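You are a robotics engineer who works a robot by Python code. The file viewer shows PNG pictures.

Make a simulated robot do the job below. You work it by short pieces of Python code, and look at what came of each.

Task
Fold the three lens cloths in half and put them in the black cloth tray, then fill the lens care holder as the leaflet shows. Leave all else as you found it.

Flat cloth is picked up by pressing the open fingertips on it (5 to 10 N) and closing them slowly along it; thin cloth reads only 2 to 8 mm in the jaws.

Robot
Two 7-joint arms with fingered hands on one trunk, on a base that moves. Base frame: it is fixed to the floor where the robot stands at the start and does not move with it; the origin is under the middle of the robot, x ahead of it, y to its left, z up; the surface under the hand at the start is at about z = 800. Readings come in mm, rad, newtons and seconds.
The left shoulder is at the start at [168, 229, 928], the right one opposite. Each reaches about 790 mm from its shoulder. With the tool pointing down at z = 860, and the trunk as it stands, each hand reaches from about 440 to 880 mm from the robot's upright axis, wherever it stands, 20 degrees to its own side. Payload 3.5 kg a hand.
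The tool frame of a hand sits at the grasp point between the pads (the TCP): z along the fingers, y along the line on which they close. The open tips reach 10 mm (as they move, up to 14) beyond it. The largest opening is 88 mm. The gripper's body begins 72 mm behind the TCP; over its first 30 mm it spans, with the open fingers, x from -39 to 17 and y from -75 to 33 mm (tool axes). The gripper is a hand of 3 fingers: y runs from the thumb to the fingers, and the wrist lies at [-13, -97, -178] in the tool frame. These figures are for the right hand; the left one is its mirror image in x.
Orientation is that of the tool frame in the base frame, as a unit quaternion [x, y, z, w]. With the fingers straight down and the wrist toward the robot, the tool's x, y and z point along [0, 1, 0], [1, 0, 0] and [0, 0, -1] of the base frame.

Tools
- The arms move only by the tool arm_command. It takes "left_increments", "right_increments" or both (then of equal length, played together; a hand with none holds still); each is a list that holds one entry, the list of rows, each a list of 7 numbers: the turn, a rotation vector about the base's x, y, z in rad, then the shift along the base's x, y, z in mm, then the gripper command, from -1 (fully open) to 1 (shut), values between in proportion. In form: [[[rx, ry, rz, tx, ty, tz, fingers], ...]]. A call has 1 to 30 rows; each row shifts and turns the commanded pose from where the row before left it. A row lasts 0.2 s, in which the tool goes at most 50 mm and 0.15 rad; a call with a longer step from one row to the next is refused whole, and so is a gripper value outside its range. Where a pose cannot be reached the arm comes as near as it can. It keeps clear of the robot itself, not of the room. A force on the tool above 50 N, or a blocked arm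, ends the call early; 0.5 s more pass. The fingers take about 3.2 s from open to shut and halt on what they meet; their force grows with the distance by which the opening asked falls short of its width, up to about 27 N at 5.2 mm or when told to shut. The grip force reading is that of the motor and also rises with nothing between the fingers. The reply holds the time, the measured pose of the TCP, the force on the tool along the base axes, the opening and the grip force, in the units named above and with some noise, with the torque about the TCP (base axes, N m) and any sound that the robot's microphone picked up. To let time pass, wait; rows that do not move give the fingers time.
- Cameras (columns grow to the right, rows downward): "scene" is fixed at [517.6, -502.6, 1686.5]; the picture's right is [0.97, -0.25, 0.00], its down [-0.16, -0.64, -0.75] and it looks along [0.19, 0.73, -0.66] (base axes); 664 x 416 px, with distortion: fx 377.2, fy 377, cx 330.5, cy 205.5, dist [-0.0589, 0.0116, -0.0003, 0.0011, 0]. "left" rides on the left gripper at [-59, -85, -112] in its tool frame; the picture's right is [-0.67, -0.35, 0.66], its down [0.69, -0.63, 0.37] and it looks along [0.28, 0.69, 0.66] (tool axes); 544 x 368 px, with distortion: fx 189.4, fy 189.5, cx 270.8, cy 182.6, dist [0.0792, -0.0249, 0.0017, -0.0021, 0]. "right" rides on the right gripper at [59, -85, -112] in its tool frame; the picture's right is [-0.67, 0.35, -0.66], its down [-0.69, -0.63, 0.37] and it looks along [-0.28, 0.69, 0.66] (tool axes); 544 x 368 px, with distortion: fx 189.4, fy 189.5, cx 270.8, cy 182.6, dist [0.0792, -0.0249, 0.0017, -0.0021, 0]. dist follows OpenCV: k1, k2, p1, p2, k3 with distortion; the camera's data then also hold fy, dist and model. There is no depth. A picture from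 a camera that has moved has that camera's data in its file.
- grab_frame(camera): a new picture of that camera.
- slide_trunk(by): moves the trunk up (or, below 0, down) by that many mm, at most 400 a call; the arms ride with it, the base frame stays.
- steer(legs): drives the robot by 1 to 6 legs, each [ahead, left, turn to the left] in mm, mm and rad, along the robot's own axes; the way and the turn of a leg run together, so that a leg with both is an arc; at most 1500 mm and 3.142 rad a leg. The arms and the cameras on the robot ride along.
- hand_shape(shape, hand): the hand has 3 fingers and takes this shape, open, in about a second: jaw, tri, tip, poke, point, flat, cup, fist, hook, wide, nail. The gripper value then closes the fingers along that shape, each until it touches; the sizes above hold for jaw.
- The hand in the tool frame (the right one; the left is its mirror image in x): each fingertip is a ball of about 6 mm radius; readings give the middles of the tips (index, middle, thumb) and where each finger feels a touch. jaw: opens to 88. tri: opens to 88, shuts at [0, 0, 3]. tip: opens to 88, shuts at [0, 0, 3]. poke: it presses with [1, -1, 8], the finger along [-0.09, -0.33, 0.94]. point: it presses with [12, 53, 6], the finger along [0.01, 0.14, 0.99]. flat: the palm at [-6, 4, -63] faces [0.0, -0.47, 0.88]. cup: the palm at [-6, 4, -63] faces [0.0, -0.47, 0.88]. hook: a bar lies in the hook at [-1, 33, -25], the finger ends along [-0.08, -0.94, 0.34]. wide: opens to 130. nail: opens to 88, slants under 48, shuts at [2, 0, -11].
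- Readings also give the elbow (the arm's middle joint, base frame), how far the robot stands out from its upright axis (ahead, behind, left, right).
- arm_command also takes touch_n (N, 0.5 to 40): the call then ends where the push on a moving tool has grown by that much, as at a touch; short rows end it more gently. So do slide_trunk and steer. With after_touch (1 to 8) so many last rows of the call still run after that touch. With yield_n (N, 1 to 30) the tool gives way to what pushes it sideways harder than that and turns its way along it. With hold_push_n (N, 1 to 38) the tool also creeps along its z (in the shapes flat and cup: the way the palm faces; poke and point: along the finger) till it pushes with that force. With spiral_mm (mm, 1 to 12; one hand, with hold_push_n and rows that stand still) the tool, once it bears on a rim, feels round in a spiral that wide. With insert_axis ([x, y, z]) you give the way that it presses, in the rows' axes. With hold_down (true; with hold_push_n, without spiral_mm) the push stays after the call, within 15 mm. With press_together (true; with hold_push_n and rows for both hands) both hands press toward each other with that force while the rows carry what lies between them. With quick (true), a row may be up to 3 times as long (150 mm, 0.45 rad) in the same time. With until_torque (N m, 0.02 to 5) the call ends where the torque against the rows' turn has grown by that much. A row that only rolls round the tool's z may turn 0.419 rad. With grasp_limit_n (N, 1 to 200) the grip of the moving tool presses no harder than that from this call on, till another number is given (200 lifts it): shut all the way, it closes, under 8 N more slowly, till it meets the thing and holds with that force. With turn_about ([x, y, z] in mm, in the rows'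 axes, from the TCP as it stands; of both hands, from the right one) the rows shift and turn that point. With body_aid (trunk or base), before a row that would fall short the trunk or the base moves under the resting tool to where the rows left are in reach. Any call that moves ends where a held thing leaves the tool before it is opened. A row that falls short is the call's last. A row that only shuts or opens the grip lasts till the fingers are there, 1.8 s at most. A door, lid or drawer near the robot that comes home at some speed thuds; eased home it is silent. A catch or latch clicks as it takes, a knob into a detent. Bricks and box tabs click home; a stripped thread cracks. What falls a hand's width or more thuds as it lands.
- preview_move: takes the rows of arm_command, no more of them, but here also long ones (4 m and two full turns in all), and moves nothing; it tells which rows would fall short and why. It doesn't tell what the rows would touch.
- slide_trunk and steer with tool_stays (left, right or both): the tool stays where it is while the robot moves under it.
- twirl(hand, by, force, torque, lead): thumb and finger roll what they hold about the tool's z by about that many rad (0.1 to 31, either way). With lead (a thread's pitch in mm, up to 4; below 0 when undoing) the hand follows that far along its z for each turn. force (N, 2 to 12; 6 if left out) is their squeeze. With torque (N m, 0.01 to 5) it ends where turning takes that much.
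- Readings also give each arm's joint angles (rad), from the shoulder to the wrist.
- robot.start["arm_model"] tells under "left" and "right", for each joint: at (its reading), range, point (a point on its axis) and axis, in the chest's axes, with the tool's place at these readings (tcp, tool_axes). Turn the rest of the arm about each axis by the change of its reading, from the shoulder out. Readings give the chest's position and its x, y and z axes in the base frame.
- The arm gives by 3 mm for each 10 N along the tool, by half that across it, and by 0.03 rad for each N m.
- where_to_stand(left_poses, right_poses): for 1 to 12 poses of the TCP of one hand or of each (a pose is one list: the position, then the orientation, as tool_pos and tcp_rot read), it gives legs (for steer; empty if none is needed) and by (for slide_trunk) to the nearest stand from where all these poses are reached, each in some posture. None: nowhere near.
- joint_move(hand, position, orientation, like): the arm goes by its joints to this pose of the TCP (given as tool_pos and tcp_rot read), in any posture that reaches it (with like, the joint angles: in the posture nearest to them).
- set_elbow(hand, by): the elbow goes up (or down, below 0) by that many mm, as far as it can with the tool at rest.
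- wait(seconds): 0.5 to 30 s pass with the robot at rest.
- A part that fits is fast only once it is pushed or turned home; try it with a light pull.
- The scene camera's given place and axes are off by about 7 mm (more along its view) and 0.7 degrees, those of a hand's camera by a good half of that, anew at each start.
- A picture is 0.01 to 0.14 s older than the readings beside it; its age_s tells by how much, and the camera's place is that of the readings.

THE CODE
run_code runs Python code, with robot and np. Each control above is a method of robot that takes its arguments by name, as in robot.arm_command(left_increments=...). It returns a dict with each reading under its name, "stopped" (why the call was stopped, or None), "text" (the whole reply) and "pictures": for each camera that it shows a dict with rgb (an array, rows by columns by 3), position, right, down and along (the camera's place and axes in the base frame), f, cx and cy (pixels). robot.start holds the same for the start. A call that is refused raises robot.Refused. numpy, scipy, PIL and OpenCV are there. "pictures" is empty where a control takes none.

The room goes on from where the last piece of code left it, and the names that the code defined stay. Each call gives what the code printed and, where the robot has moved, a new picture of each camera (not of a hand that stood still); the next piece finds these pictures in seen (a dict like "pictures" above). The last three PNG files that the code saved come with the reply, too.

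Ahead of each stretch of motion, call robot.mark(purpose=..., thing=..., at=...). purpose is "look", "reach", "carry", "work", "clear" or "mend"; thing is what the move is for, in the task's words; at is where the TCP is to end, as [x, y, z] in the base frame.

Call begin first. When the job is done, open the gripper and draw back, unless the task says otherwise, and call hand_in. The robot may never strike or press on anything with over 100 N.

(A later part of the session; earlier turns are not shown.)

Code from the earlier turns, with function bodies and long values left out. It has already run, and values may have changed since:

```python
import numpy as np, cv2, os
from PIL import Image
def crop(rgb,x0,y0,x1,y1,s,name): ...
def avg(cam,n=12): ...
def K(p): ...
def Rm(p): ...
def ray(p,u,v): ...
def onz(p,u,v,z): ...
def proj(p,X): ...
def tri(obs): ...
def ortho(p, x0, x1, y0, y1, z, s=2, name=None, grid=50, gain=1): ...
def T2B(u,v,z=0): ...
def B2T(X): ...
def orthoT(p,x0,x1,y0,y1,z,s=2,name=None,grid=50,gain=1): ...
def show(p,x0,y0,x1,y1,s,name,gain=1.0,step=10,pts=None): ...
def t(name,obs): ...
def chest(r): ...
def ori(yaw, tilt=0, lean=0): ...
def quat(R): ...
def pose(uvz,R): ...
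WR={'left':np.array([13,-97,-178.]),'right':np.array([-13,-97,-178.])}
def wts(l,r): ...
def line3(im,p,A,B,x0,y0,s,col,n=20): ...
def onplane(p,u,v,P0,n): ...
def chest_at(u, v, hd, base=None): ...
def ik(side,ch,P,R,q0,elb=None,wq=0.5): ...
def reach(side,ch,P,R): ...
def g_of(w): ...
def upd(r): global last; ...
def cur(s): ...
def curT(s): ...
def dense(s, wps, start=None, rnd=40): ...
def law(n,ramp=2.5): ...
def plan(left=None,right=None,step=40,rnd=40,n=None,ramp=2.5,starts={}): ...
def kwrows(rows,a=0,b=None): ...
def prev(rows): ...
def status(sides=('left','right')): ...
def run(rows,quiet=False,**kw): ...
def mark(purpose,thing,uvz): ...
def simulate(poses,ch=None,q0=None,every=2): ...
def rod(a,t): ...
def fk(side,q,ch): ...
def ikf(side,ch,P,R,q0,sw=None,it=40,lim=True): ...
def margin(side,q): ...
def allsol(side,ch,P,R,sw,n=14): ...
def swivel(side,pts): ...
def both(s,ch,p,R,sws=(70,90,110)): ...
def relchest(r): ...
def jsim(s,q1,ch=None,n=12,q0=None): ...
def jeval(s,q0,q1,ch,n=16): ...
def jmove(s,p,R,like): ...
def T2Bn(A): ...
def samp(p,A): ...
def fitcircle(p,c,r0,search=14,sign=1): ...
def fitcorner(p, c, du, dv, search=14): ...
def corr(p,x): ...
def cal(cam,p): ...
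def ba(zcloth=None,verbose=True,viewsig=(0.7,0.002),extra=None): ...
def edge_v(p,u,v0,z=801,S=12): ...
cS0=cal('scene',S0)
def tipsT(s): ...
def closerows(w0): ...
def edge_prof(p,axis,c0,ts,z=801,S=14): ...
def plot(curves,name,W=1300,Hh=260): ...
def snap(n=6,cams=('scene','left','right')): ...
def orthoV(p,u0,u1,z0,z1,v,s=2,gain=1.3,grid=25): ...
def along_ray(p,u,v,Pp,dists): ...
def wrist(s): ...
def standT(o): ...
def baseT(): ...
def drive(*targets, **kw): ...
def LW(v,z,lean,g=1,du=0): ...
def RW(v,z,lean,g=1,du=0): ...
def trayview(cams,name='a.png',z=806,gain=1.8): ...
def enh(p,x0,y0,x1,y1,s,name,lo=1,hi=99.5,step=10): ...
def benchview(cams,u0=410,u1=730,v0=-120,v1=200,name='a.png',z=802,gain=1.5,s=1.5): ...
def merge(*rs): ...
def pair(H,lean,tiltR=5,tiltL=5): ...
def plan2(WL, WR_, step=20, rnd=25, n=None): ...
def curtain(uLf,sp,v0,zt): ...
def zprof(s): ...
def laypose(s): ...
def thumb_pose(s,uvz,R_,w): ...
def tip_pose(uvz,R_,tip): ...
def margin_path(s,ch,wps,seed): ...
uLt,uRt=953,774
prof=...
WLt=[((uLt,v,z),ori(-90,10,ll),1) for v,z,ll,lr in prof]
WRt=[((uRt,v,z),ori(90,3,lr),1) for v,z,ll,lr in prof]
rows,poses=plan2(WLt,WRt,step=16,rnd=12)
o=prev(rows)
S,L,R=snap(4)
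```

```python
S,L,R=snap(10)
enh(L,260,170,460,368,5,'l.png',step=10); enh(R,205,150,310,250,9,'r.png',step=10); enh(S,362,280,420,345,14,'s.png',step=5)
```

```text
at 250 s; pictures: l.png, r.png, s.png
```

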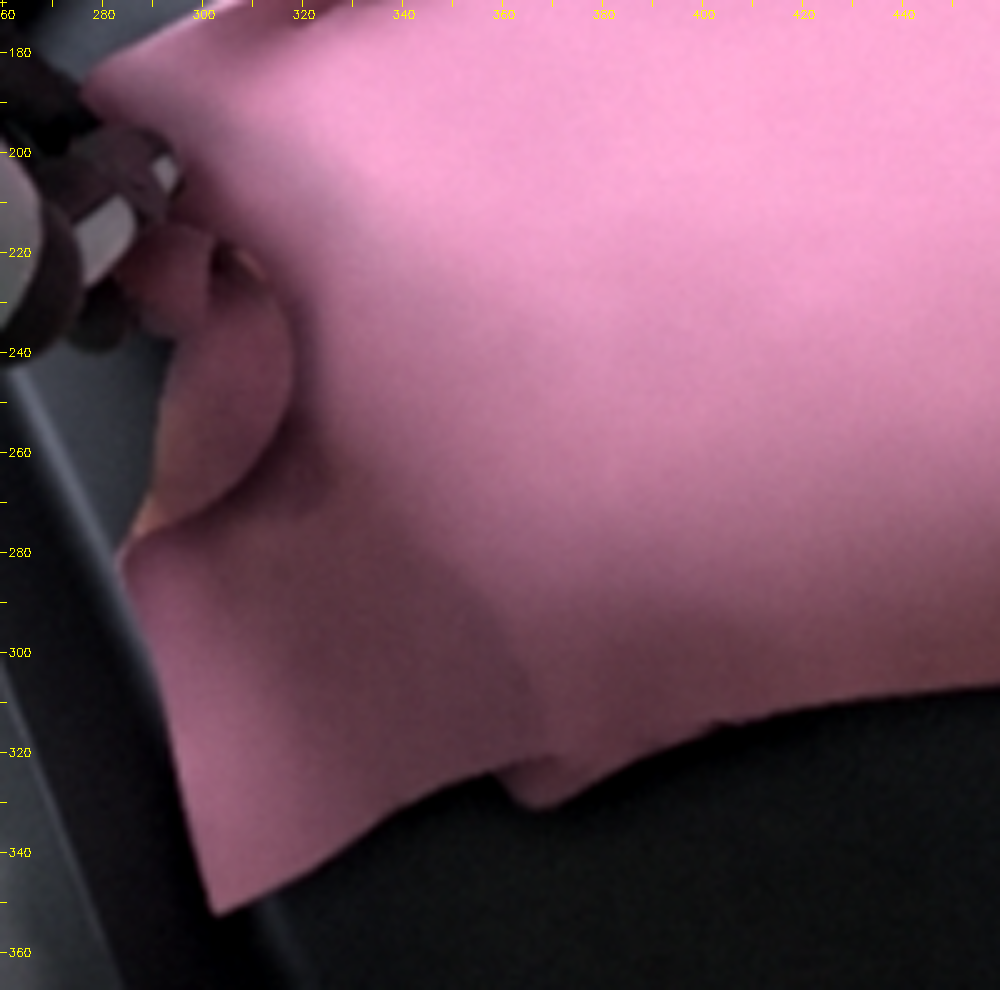

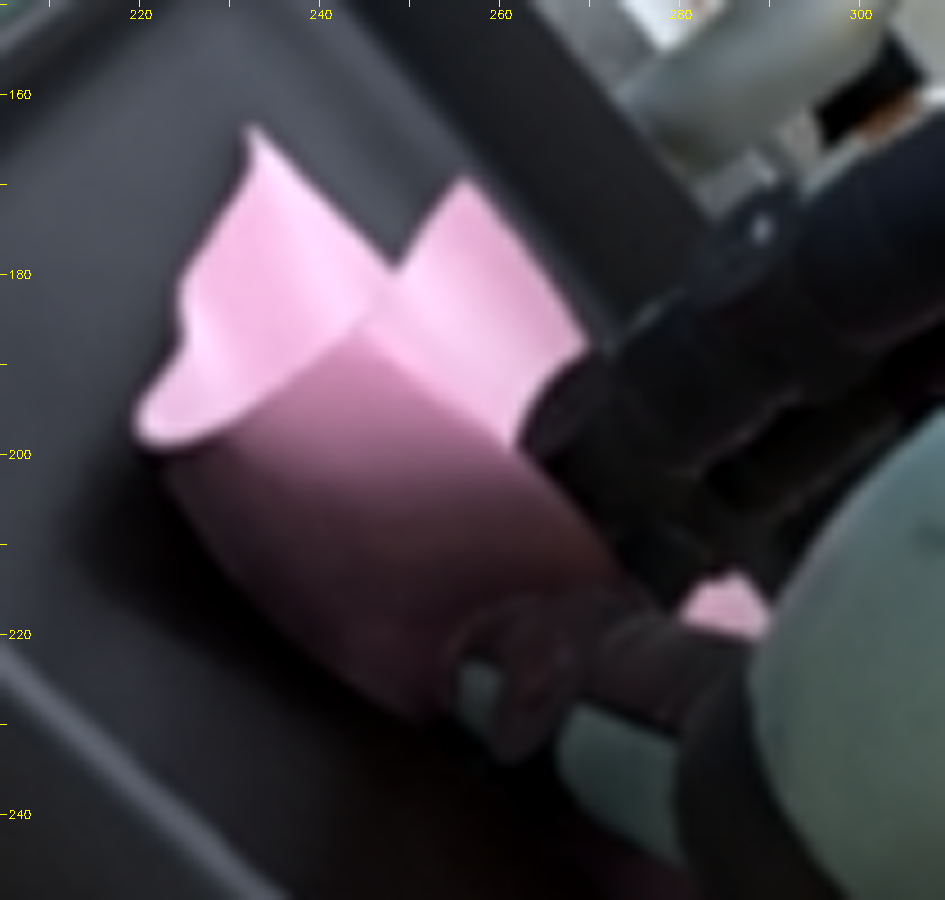

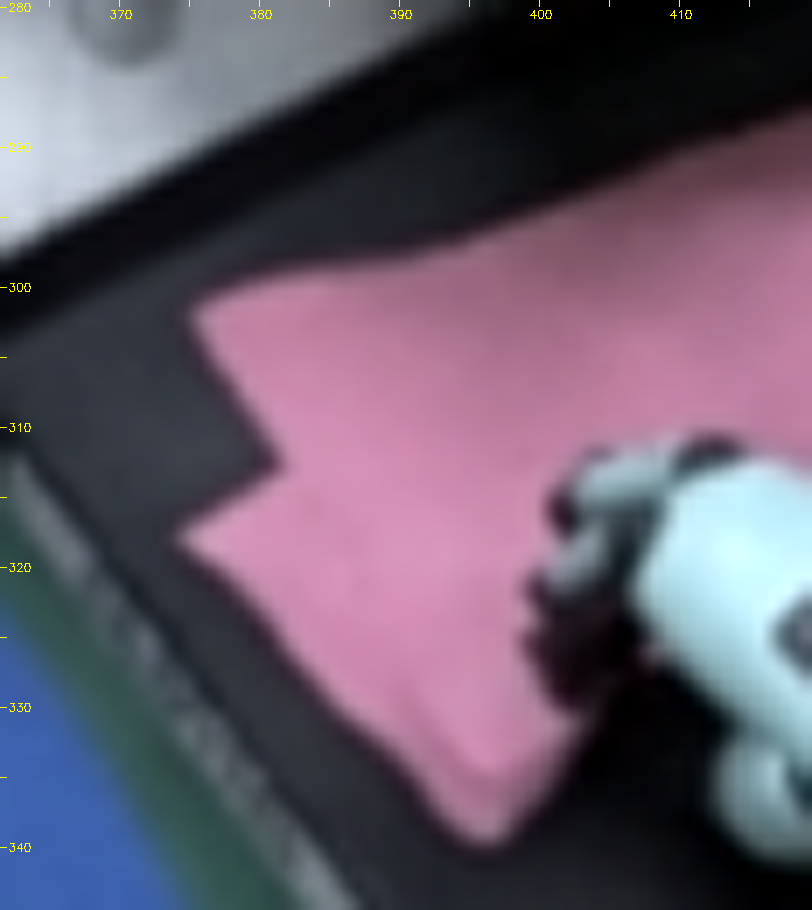

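```python
print([np.round(B2T(onz(L,x,y,806)),1) for x,y in ((403,315),(380,326),(367,331),(358,324),(303,352))])
prof=[(-318,870,8,26),(-345,925,24,29),(-375,948,30,31),(-389,935,27,29),(-389,905,20,22),(-353,905,20,18),(-323,892,20,10),(-296,868,20,2),(-272,846,20,-5),(-256,832,20,-9),(-232,824,20,-10)]
WLt=[((uLt,v,z),ori(-90,10,ll),1) for v,z,ll,lr in prof]; WRt=[((uRt,v,z),ori(90,3,lr),1) for v,z,ll,lr in prof]
rows,poses=plan2(WLt,WRt,step=18,rnd=14)
o=prev(rows)
for s in ('left','right'): print(max(B2T(p+r_@WR[s])[2] for p,r_ in poses[s]))
simulate(poses,every=4)
```

```text
[array([ 932.8, -228.8,  806. ]), array([ 947.6, -229.1,  806. ]), array([ 956.3, -229.8,  806. ]), array([ 958.8, -234.2,  806. ]), array([1009.4, -236.2,  806. ])]
preview: 24 rows every row is in reach
left fingertips at the last pose, as now bent (base frame): [[981.0, 50.0, 825.0], [985.0, 73.0, 826.0], [971.0, 55.0, 827.0]]
right fingertips at the last pose, as now bent (base frame): [[801.0, 12.0, 820.0], [812.0, 17.0, 820.0], [809.0, 6.0, 824.0]]
1051.749853821463
1049.3453345864932
left 0 tcp [ 953. -309.  828.] err 0.0 elb [750. -23. 966.] wr [ 932. -239. 1017.] [ 1.49  0.71 -0.79  1.17  1.82 -1.52 -0.22]
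left 4 tcp [ 953. -322.  879.] err 0.0 elb [745.   1. 952.] wr [ 938. -195. 1036.] [ 1.41  0.75 -0.6   1.23  1.93 -1.39 -0.38]
left 8 tcp [ 953. -361.  937.] err 0.0 elb [745. -16. 947.] wr [ 946. -193. 1052.] [ 1.41  0.68 -0.45  1.18  2.02 -1.28 -0.53]
left 12 tcp [ 953. -383.  907.] err 0.0 elb [747. -40. 952.] wr [ 942. -231. 1041.] [ 1.46  0.62 -0.54  1.11  1.92 -1.29 -0.48]
left 16 tcp [ 953. -318.  887.] err 0.0 elb [738.  15. 932.] wr [ 942. -166. 1021.] [ 1.32  0.75 -0.48  1.26  2.   -1.32 -0.51]
left 20 tcp [ 953. -264.  839.] err 0.0 elb [718.  53. 904.] wr [ 942. -113.  973.] [ 1.15  0.82 -0.41  1.31  2.05 -1.32 -0.63]
left 23 tcp [ 953. -232.  824.] err 0.0 elb [708.  74. 896.] wr [942. -80. 958.] [ 1.08  0.86 -0.37  1.32  2.09 -1.34 -0.69]
right 0 tcp [ 774. -309.  828.] err 0.0 elb [ 543. -626.  897.] wr [ 781. -473.  948.] [ 1.31  0.55 -0.79  1.46 -1.58  1.31  1.72]
right 4 tcp [ 774. -322.  879.] err 0.0 elb [ 547. -637.  918.] wr [ 781. -488.  995.] [ 1.36  0.6  -0.73  1.49 -1.54  1.37  1.76]
right 8 tcp [ 774. -361.  937.] err 0.0 elb [ 542. -657.  941.] wr [ 781. -534. 1043.] [ 1.4   0.68 -0.64  1.47 -1.45  1.47  1.72]
right 12 tcp [ 774. -383.  907.] err 0.0 elb [ 538. -667.  952.] wr [ 780. -538. 1037.] [ 1.42  0.74 -0.72  1.48 -1.52  1.51  1.71]
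right 16 tcp [ 774. -318.  887.] err 0.0 elb [ 572. -625.  973.] wr [ 778. -439. 1049.] [ 1.57  0.61 -0.88  1.51 -1.73  1.47  1.95]
right 20 tcp [ 774. -264.  839.] err 0.0 elb [ 601. -563.  989.] wr [ 777. -339. 1028.] [ 1.7   0.42 -1.08  1.41 -1.93  1.49  2.11]
right 23 tcp [ 774. -232.  824.] err 0.0 elb [ 609. -529.  990.] wr [ 777. -297. 1016.] [ 1.74  0.31 -1.13  1.33 -1.98  1.48  2.15]
at 250 s; pictures: scene
```

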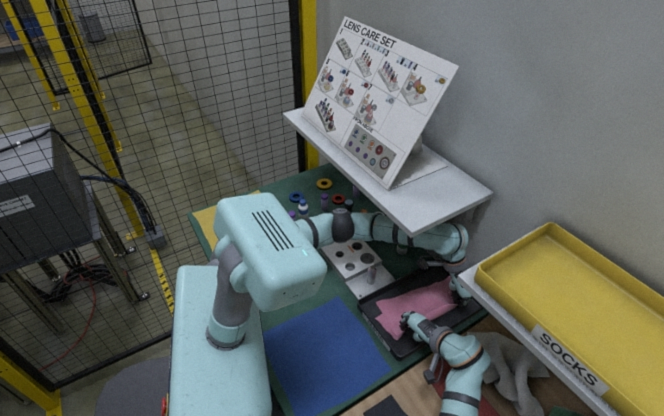

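```python
prof=[(-318,870,8,26),(-345,925,24,29),(-375,948,30,31),(-389,940,28,29)]
WLt=[((uLt,v,z),ori(-90,10,ll),1) for v,z,ll,lr in prof]; WRt=[((uRt,v,z),ori(90,3,lr),1) for v,z,ll,lr in prof]
rows,poses=plan2(WLt,WRt,step=22,rnd=20)
mark('mend','pink lens cloth: lay it anew in the tray',(uLt,-389,940))
r=run(rows)
S,L,R=snap(6)
enh(S,380,250,560,400,6,'s.png')
Image.fromarray(np.hstack([show(L,0,0,544,368,1.6,None,1.6,50),show(R,0,0,544,368,1.6,None,1.6,50)])).save('h.png')
vv=curT('left')[1]
Image.fromarray(np.hstack([orthoV(p,710,1030,780,980,vv,s=1.8,gain=1.6) for p in (S,L,R)])).save('a.png')
```

```text
>> left joints allow a turn about the tool's z of: [0.524, -2.618] | right joints allow a turn about the tool's z of: [0.873, -5.236]
t 252.3 stopped None base [ 263. -216.] -17.5 chest [383.6, -129.0, 1025.0]
  left [ 954.2 -389.   940.3] F [-0.7  2.6 -0.6] w 1.4 gf 27.0 elbow [746. -36. 954.] q [ 1.45  0.63 -0.48  1.14  1.99 -1.25 -0.52]
  right [ 774.2 -388.4  939.8] F [-0.1  0.  -1.3] w 3.5 gf 27.0 elbow [ 532. -669.  947.] q [ 1.39  0.74 -0.61  1.48 -1.45  1.53  1.69]
at 253 s; pictures: scene, right, left, s.png, h.png, a.png
```

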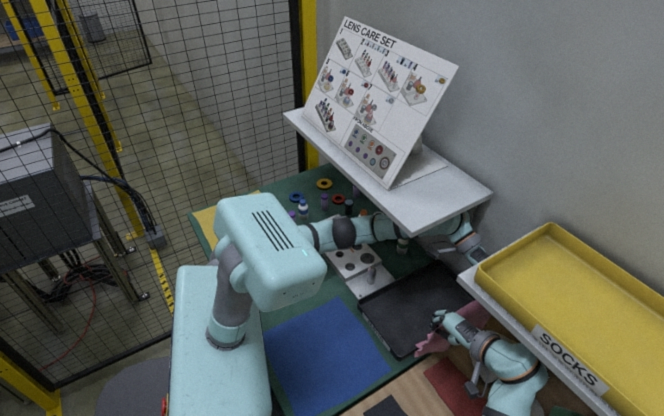

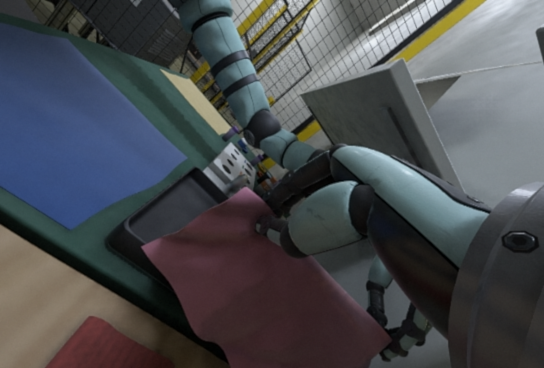

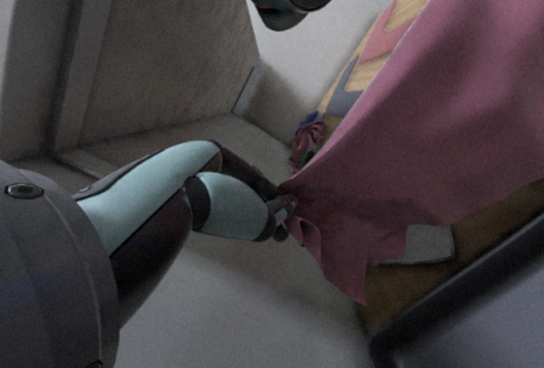

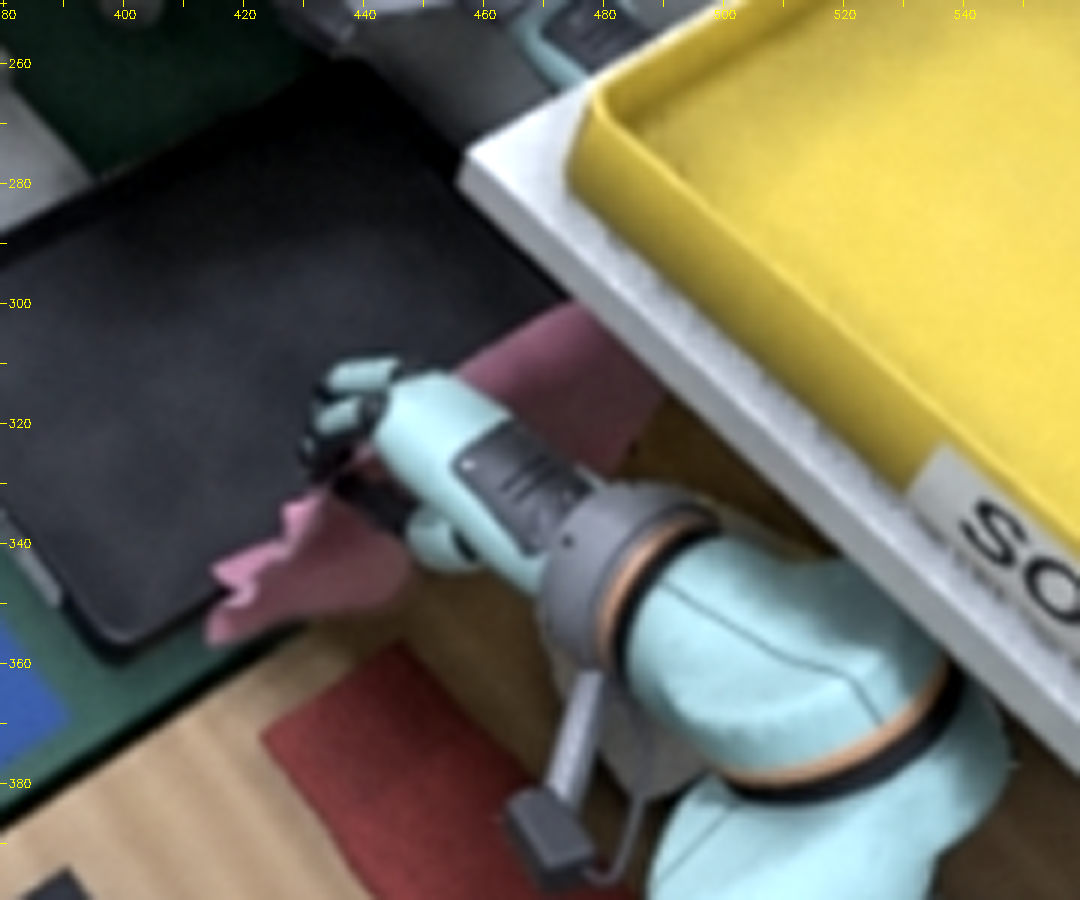

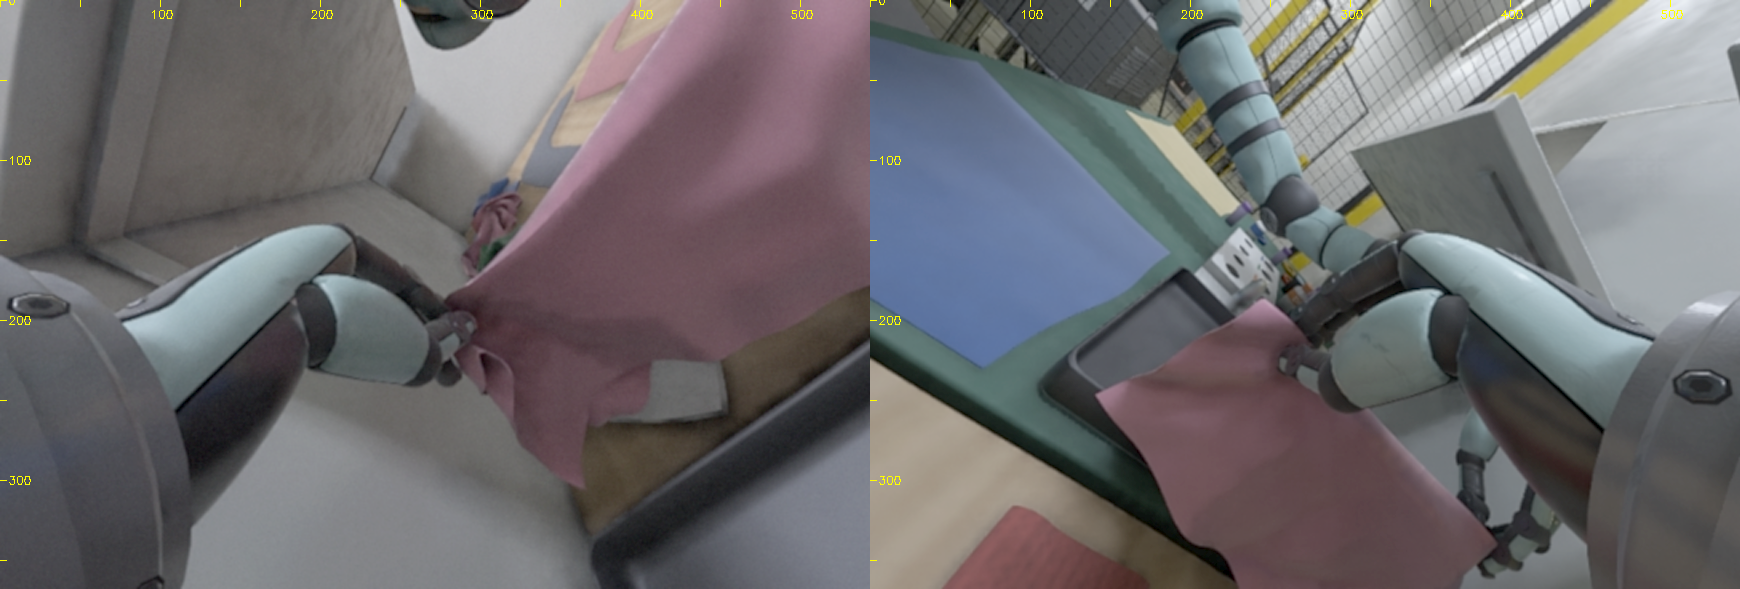

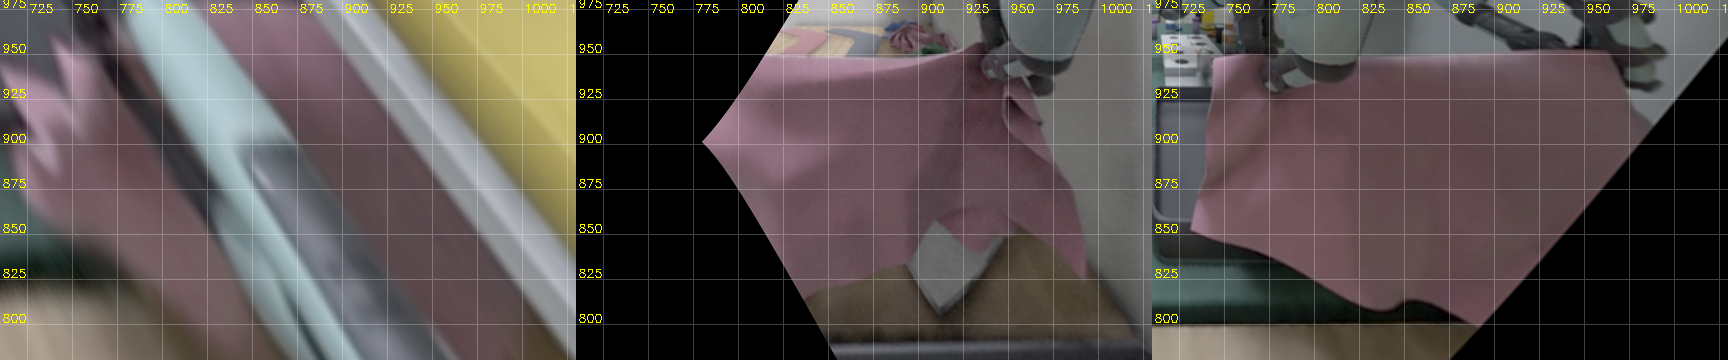

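```python
S,L,R=snap(16)
enh(L,320,200,440,315,9,'l.png',lo=0.5,hi=92,step=10); enh(R,330,300,430,368,9,'r.png',step=10)
```

```text
at 253 s; pictures: l.png, r.png
```

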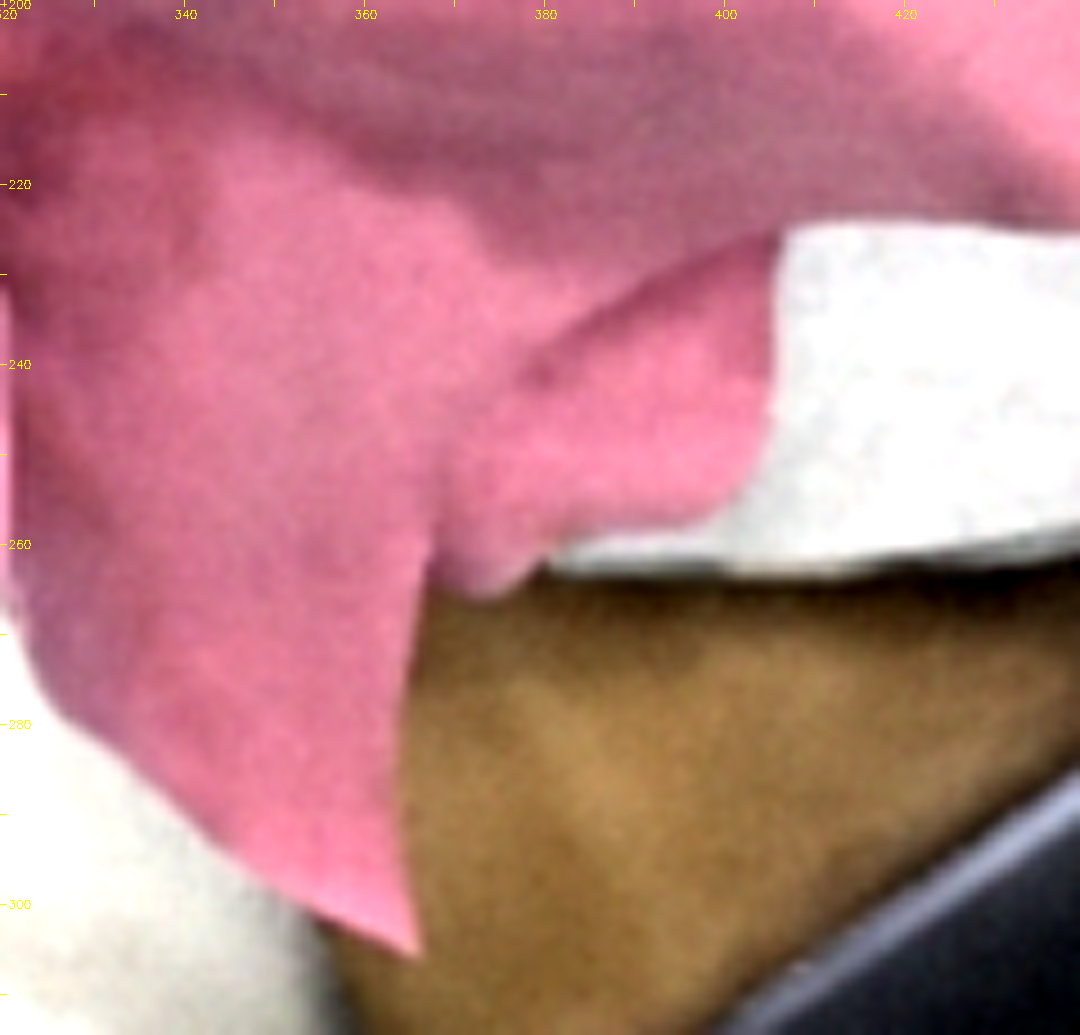

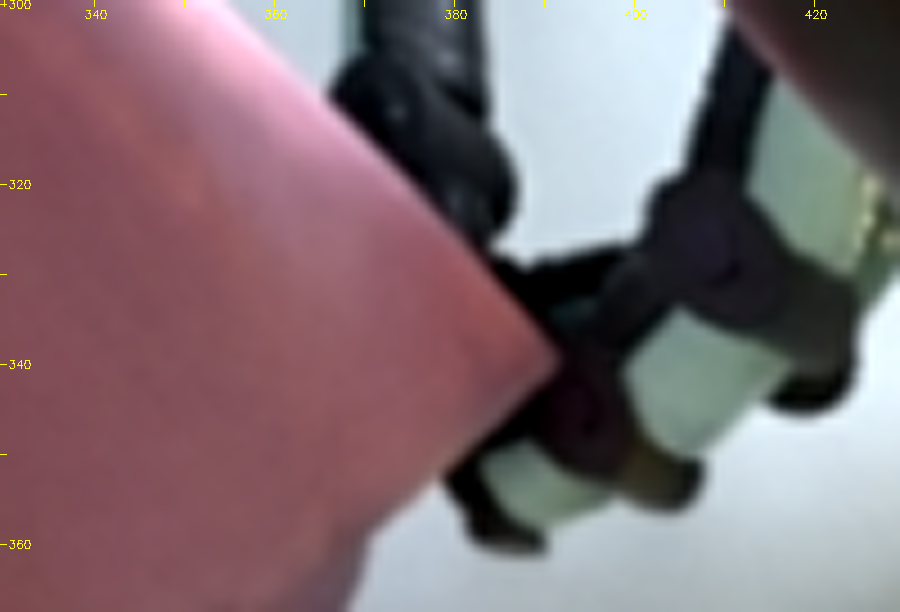

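```python
prof=[(-390,903,20,22),(-353,903,20,18),(-323,890,17,10),(-296,866,13,2),(-272,845,10,-5),(-256,832,9,-9),(-232,824,8,-10)]
WLt=[((uLt,v,z),ori(-90,10,ll),1) for v,z,ll,lr in prof]; WRt=[((uRt,v,z),ori(90,3,lr),1) for v,z,ll,lr in prof]
rows,poses=plan2(WLt,WRt,step=16,rnd=12)
for s in ('left','right'): print(max(B2T(p+r_@WR[s])[2] for p,r_ in poses[s]))
mark('carry','pink lens cloth to the cloth tray',(uLt,-232,824))
r=run(rows)
S,L,R=snap(8)
enh(S,340,220,510,370,6,'s.png')
Image.fromarray(np.hstack([show(L,0,0,544,368,1.6,None,1.5,50),show(R,0,0,544,368,1.6,None,1.5,50)])).save('h.png')
trayview([S,L,R],'a.png',z=807,gain=1.8)
```

```text
1050.8765050907136
1047.886382119211
   >> left joints allow a turn about the tool's z of: [1.396, -1.571] | right joints allow a turn about the tool's z of: [0.698, -0.873]
t 257.4 stopped None base [ 263. -216.] -17.5 chest [383.5, -127.7, 1024.5]
  left [ 951.8 -232.   823.4] F [-0.4  0.5 -0.4] w 1.1 gf 26.9 elbow [721.  74. 929.] q [ 1.19  0.93 -0.55  1.39  1.99 -1.36 -0.48]
  right [ 773.4 -231.9  824.3] F [ 0.1 -0.8 -1.7] w 1.1 gf 26.7 elbow [ 608. -532.  995.] q [ 1.75  0.33 -1.14  1.36 -1.96  1.47  2.17]
at 257 s; pictures: scene, right, left, s.png, h.png, a.png
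```

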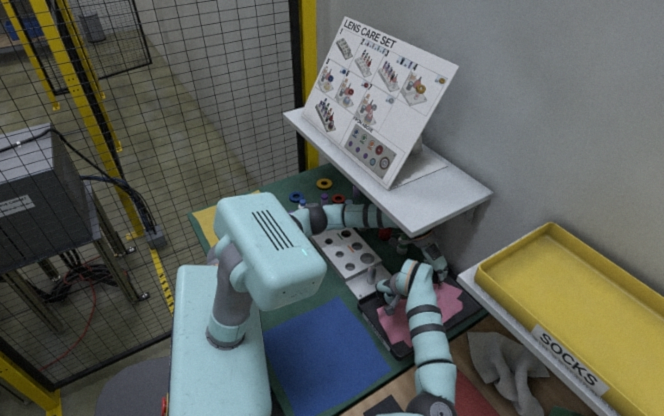

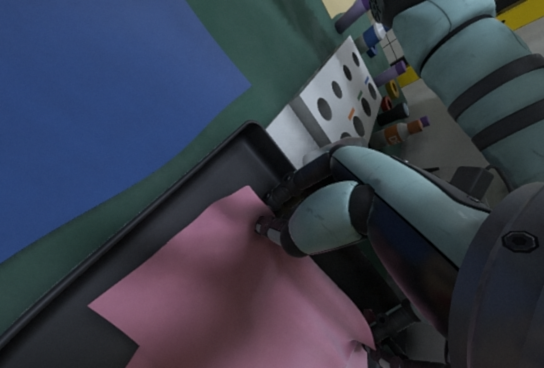

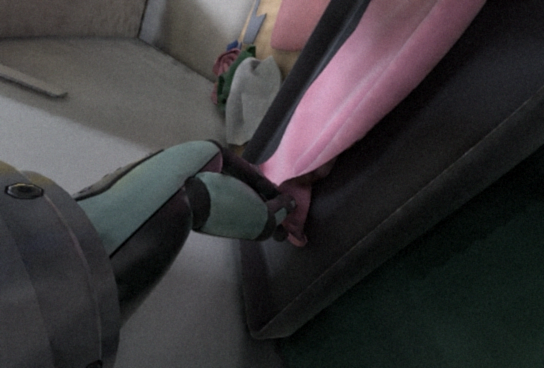

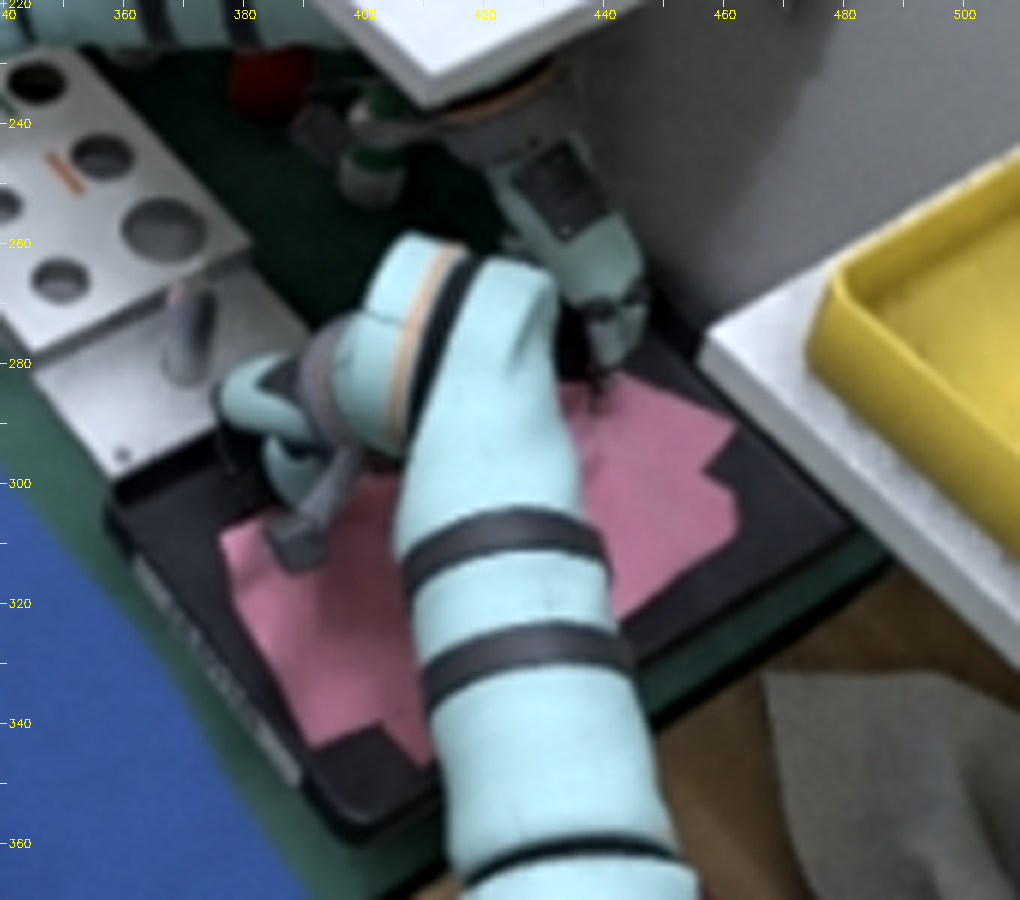

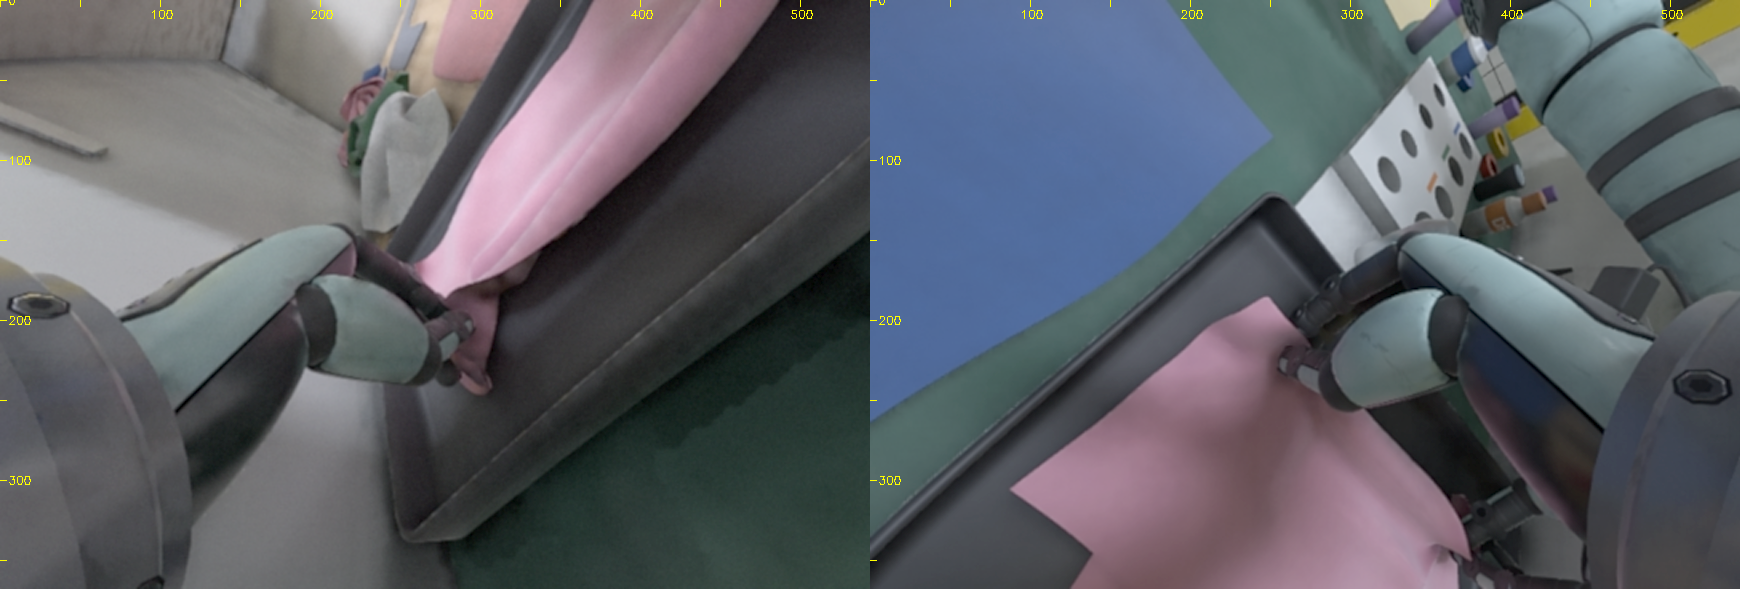

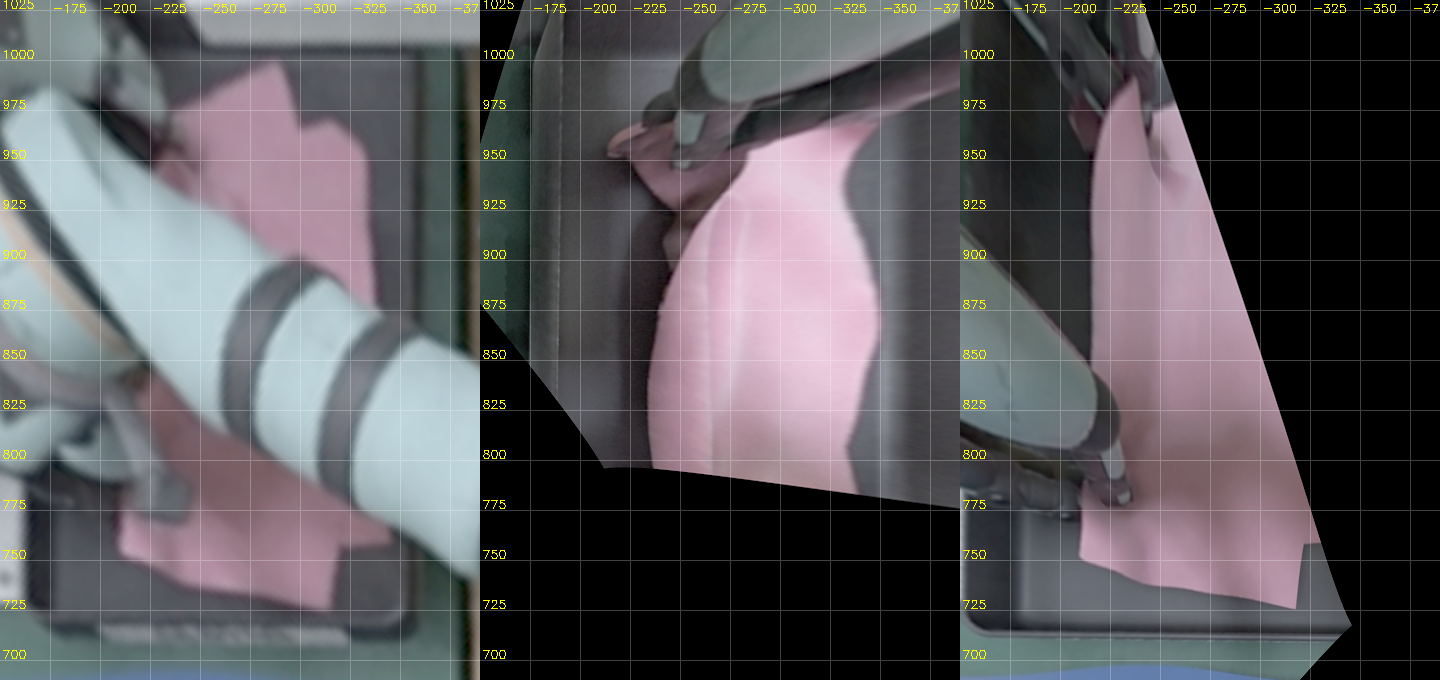

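```python
g=g_of(30)
mark('clear','pink lens cloth',(uLt-5,-250,862))
rowsL,_=plan(left=[((952,-230,852),ori(-90,10,4),g),((945,-262,864),ori(-90,10,0),g)],step=16,rnd=15)
rowsR,_=plan(right=[((773,-230,852),ori(90,3,-5),g),((778,-280,864),ori(90,3,0),g)],n=len(rowsL['left']),rnd=15)
rows=merge(rowsL,rowsR)
for s in rows: rows[s]=[[0,0,0,0,0,0,g]]+[x[:6]+[g] for x in rows[s]]
r=run(rows)
S,L,R=snap(8)
enh(S,340,220,510,370,6,'s.png')
Image.fromarray(np.hstack([show(L,0,0,544,368,1.6,None,1.5,50),show(R,0,0,544,368,1.6,None,1.5,50)])).save('h.png')
trayview([S,L,R],'a.png',z=808,gain=1.8)
```

```text
>> left joints allow a turn about the tool's z of: [1.047, -1.745] | right joints allow a turn about the tool's z of: [0.873, -1.222]
t 260.1 stopped None base [ 263. -216.] -17.5 chest [383.7, -128.2, 1024.4]
  left [ 945.1 -262.3  864.8] F [ 0.9  1.8 -0.8] w 29.6 gf 0.1 elbow [741.  44. 967.] q [ 1.39  0.91 -0.67  1.39  1.95 -1.5  -0.24]
  right [ 778.2 -280.8  864.1] F [-0.8  1.3 -1.2] w 29.0 gf 0.0 elbow [ 591. -590.  989.] q [ 1.67  0.5  -1.    1.47 -1.84  1.46  2.07]
at 260 s; pictures: scene, right, left, s.png, h.png, a.png
```

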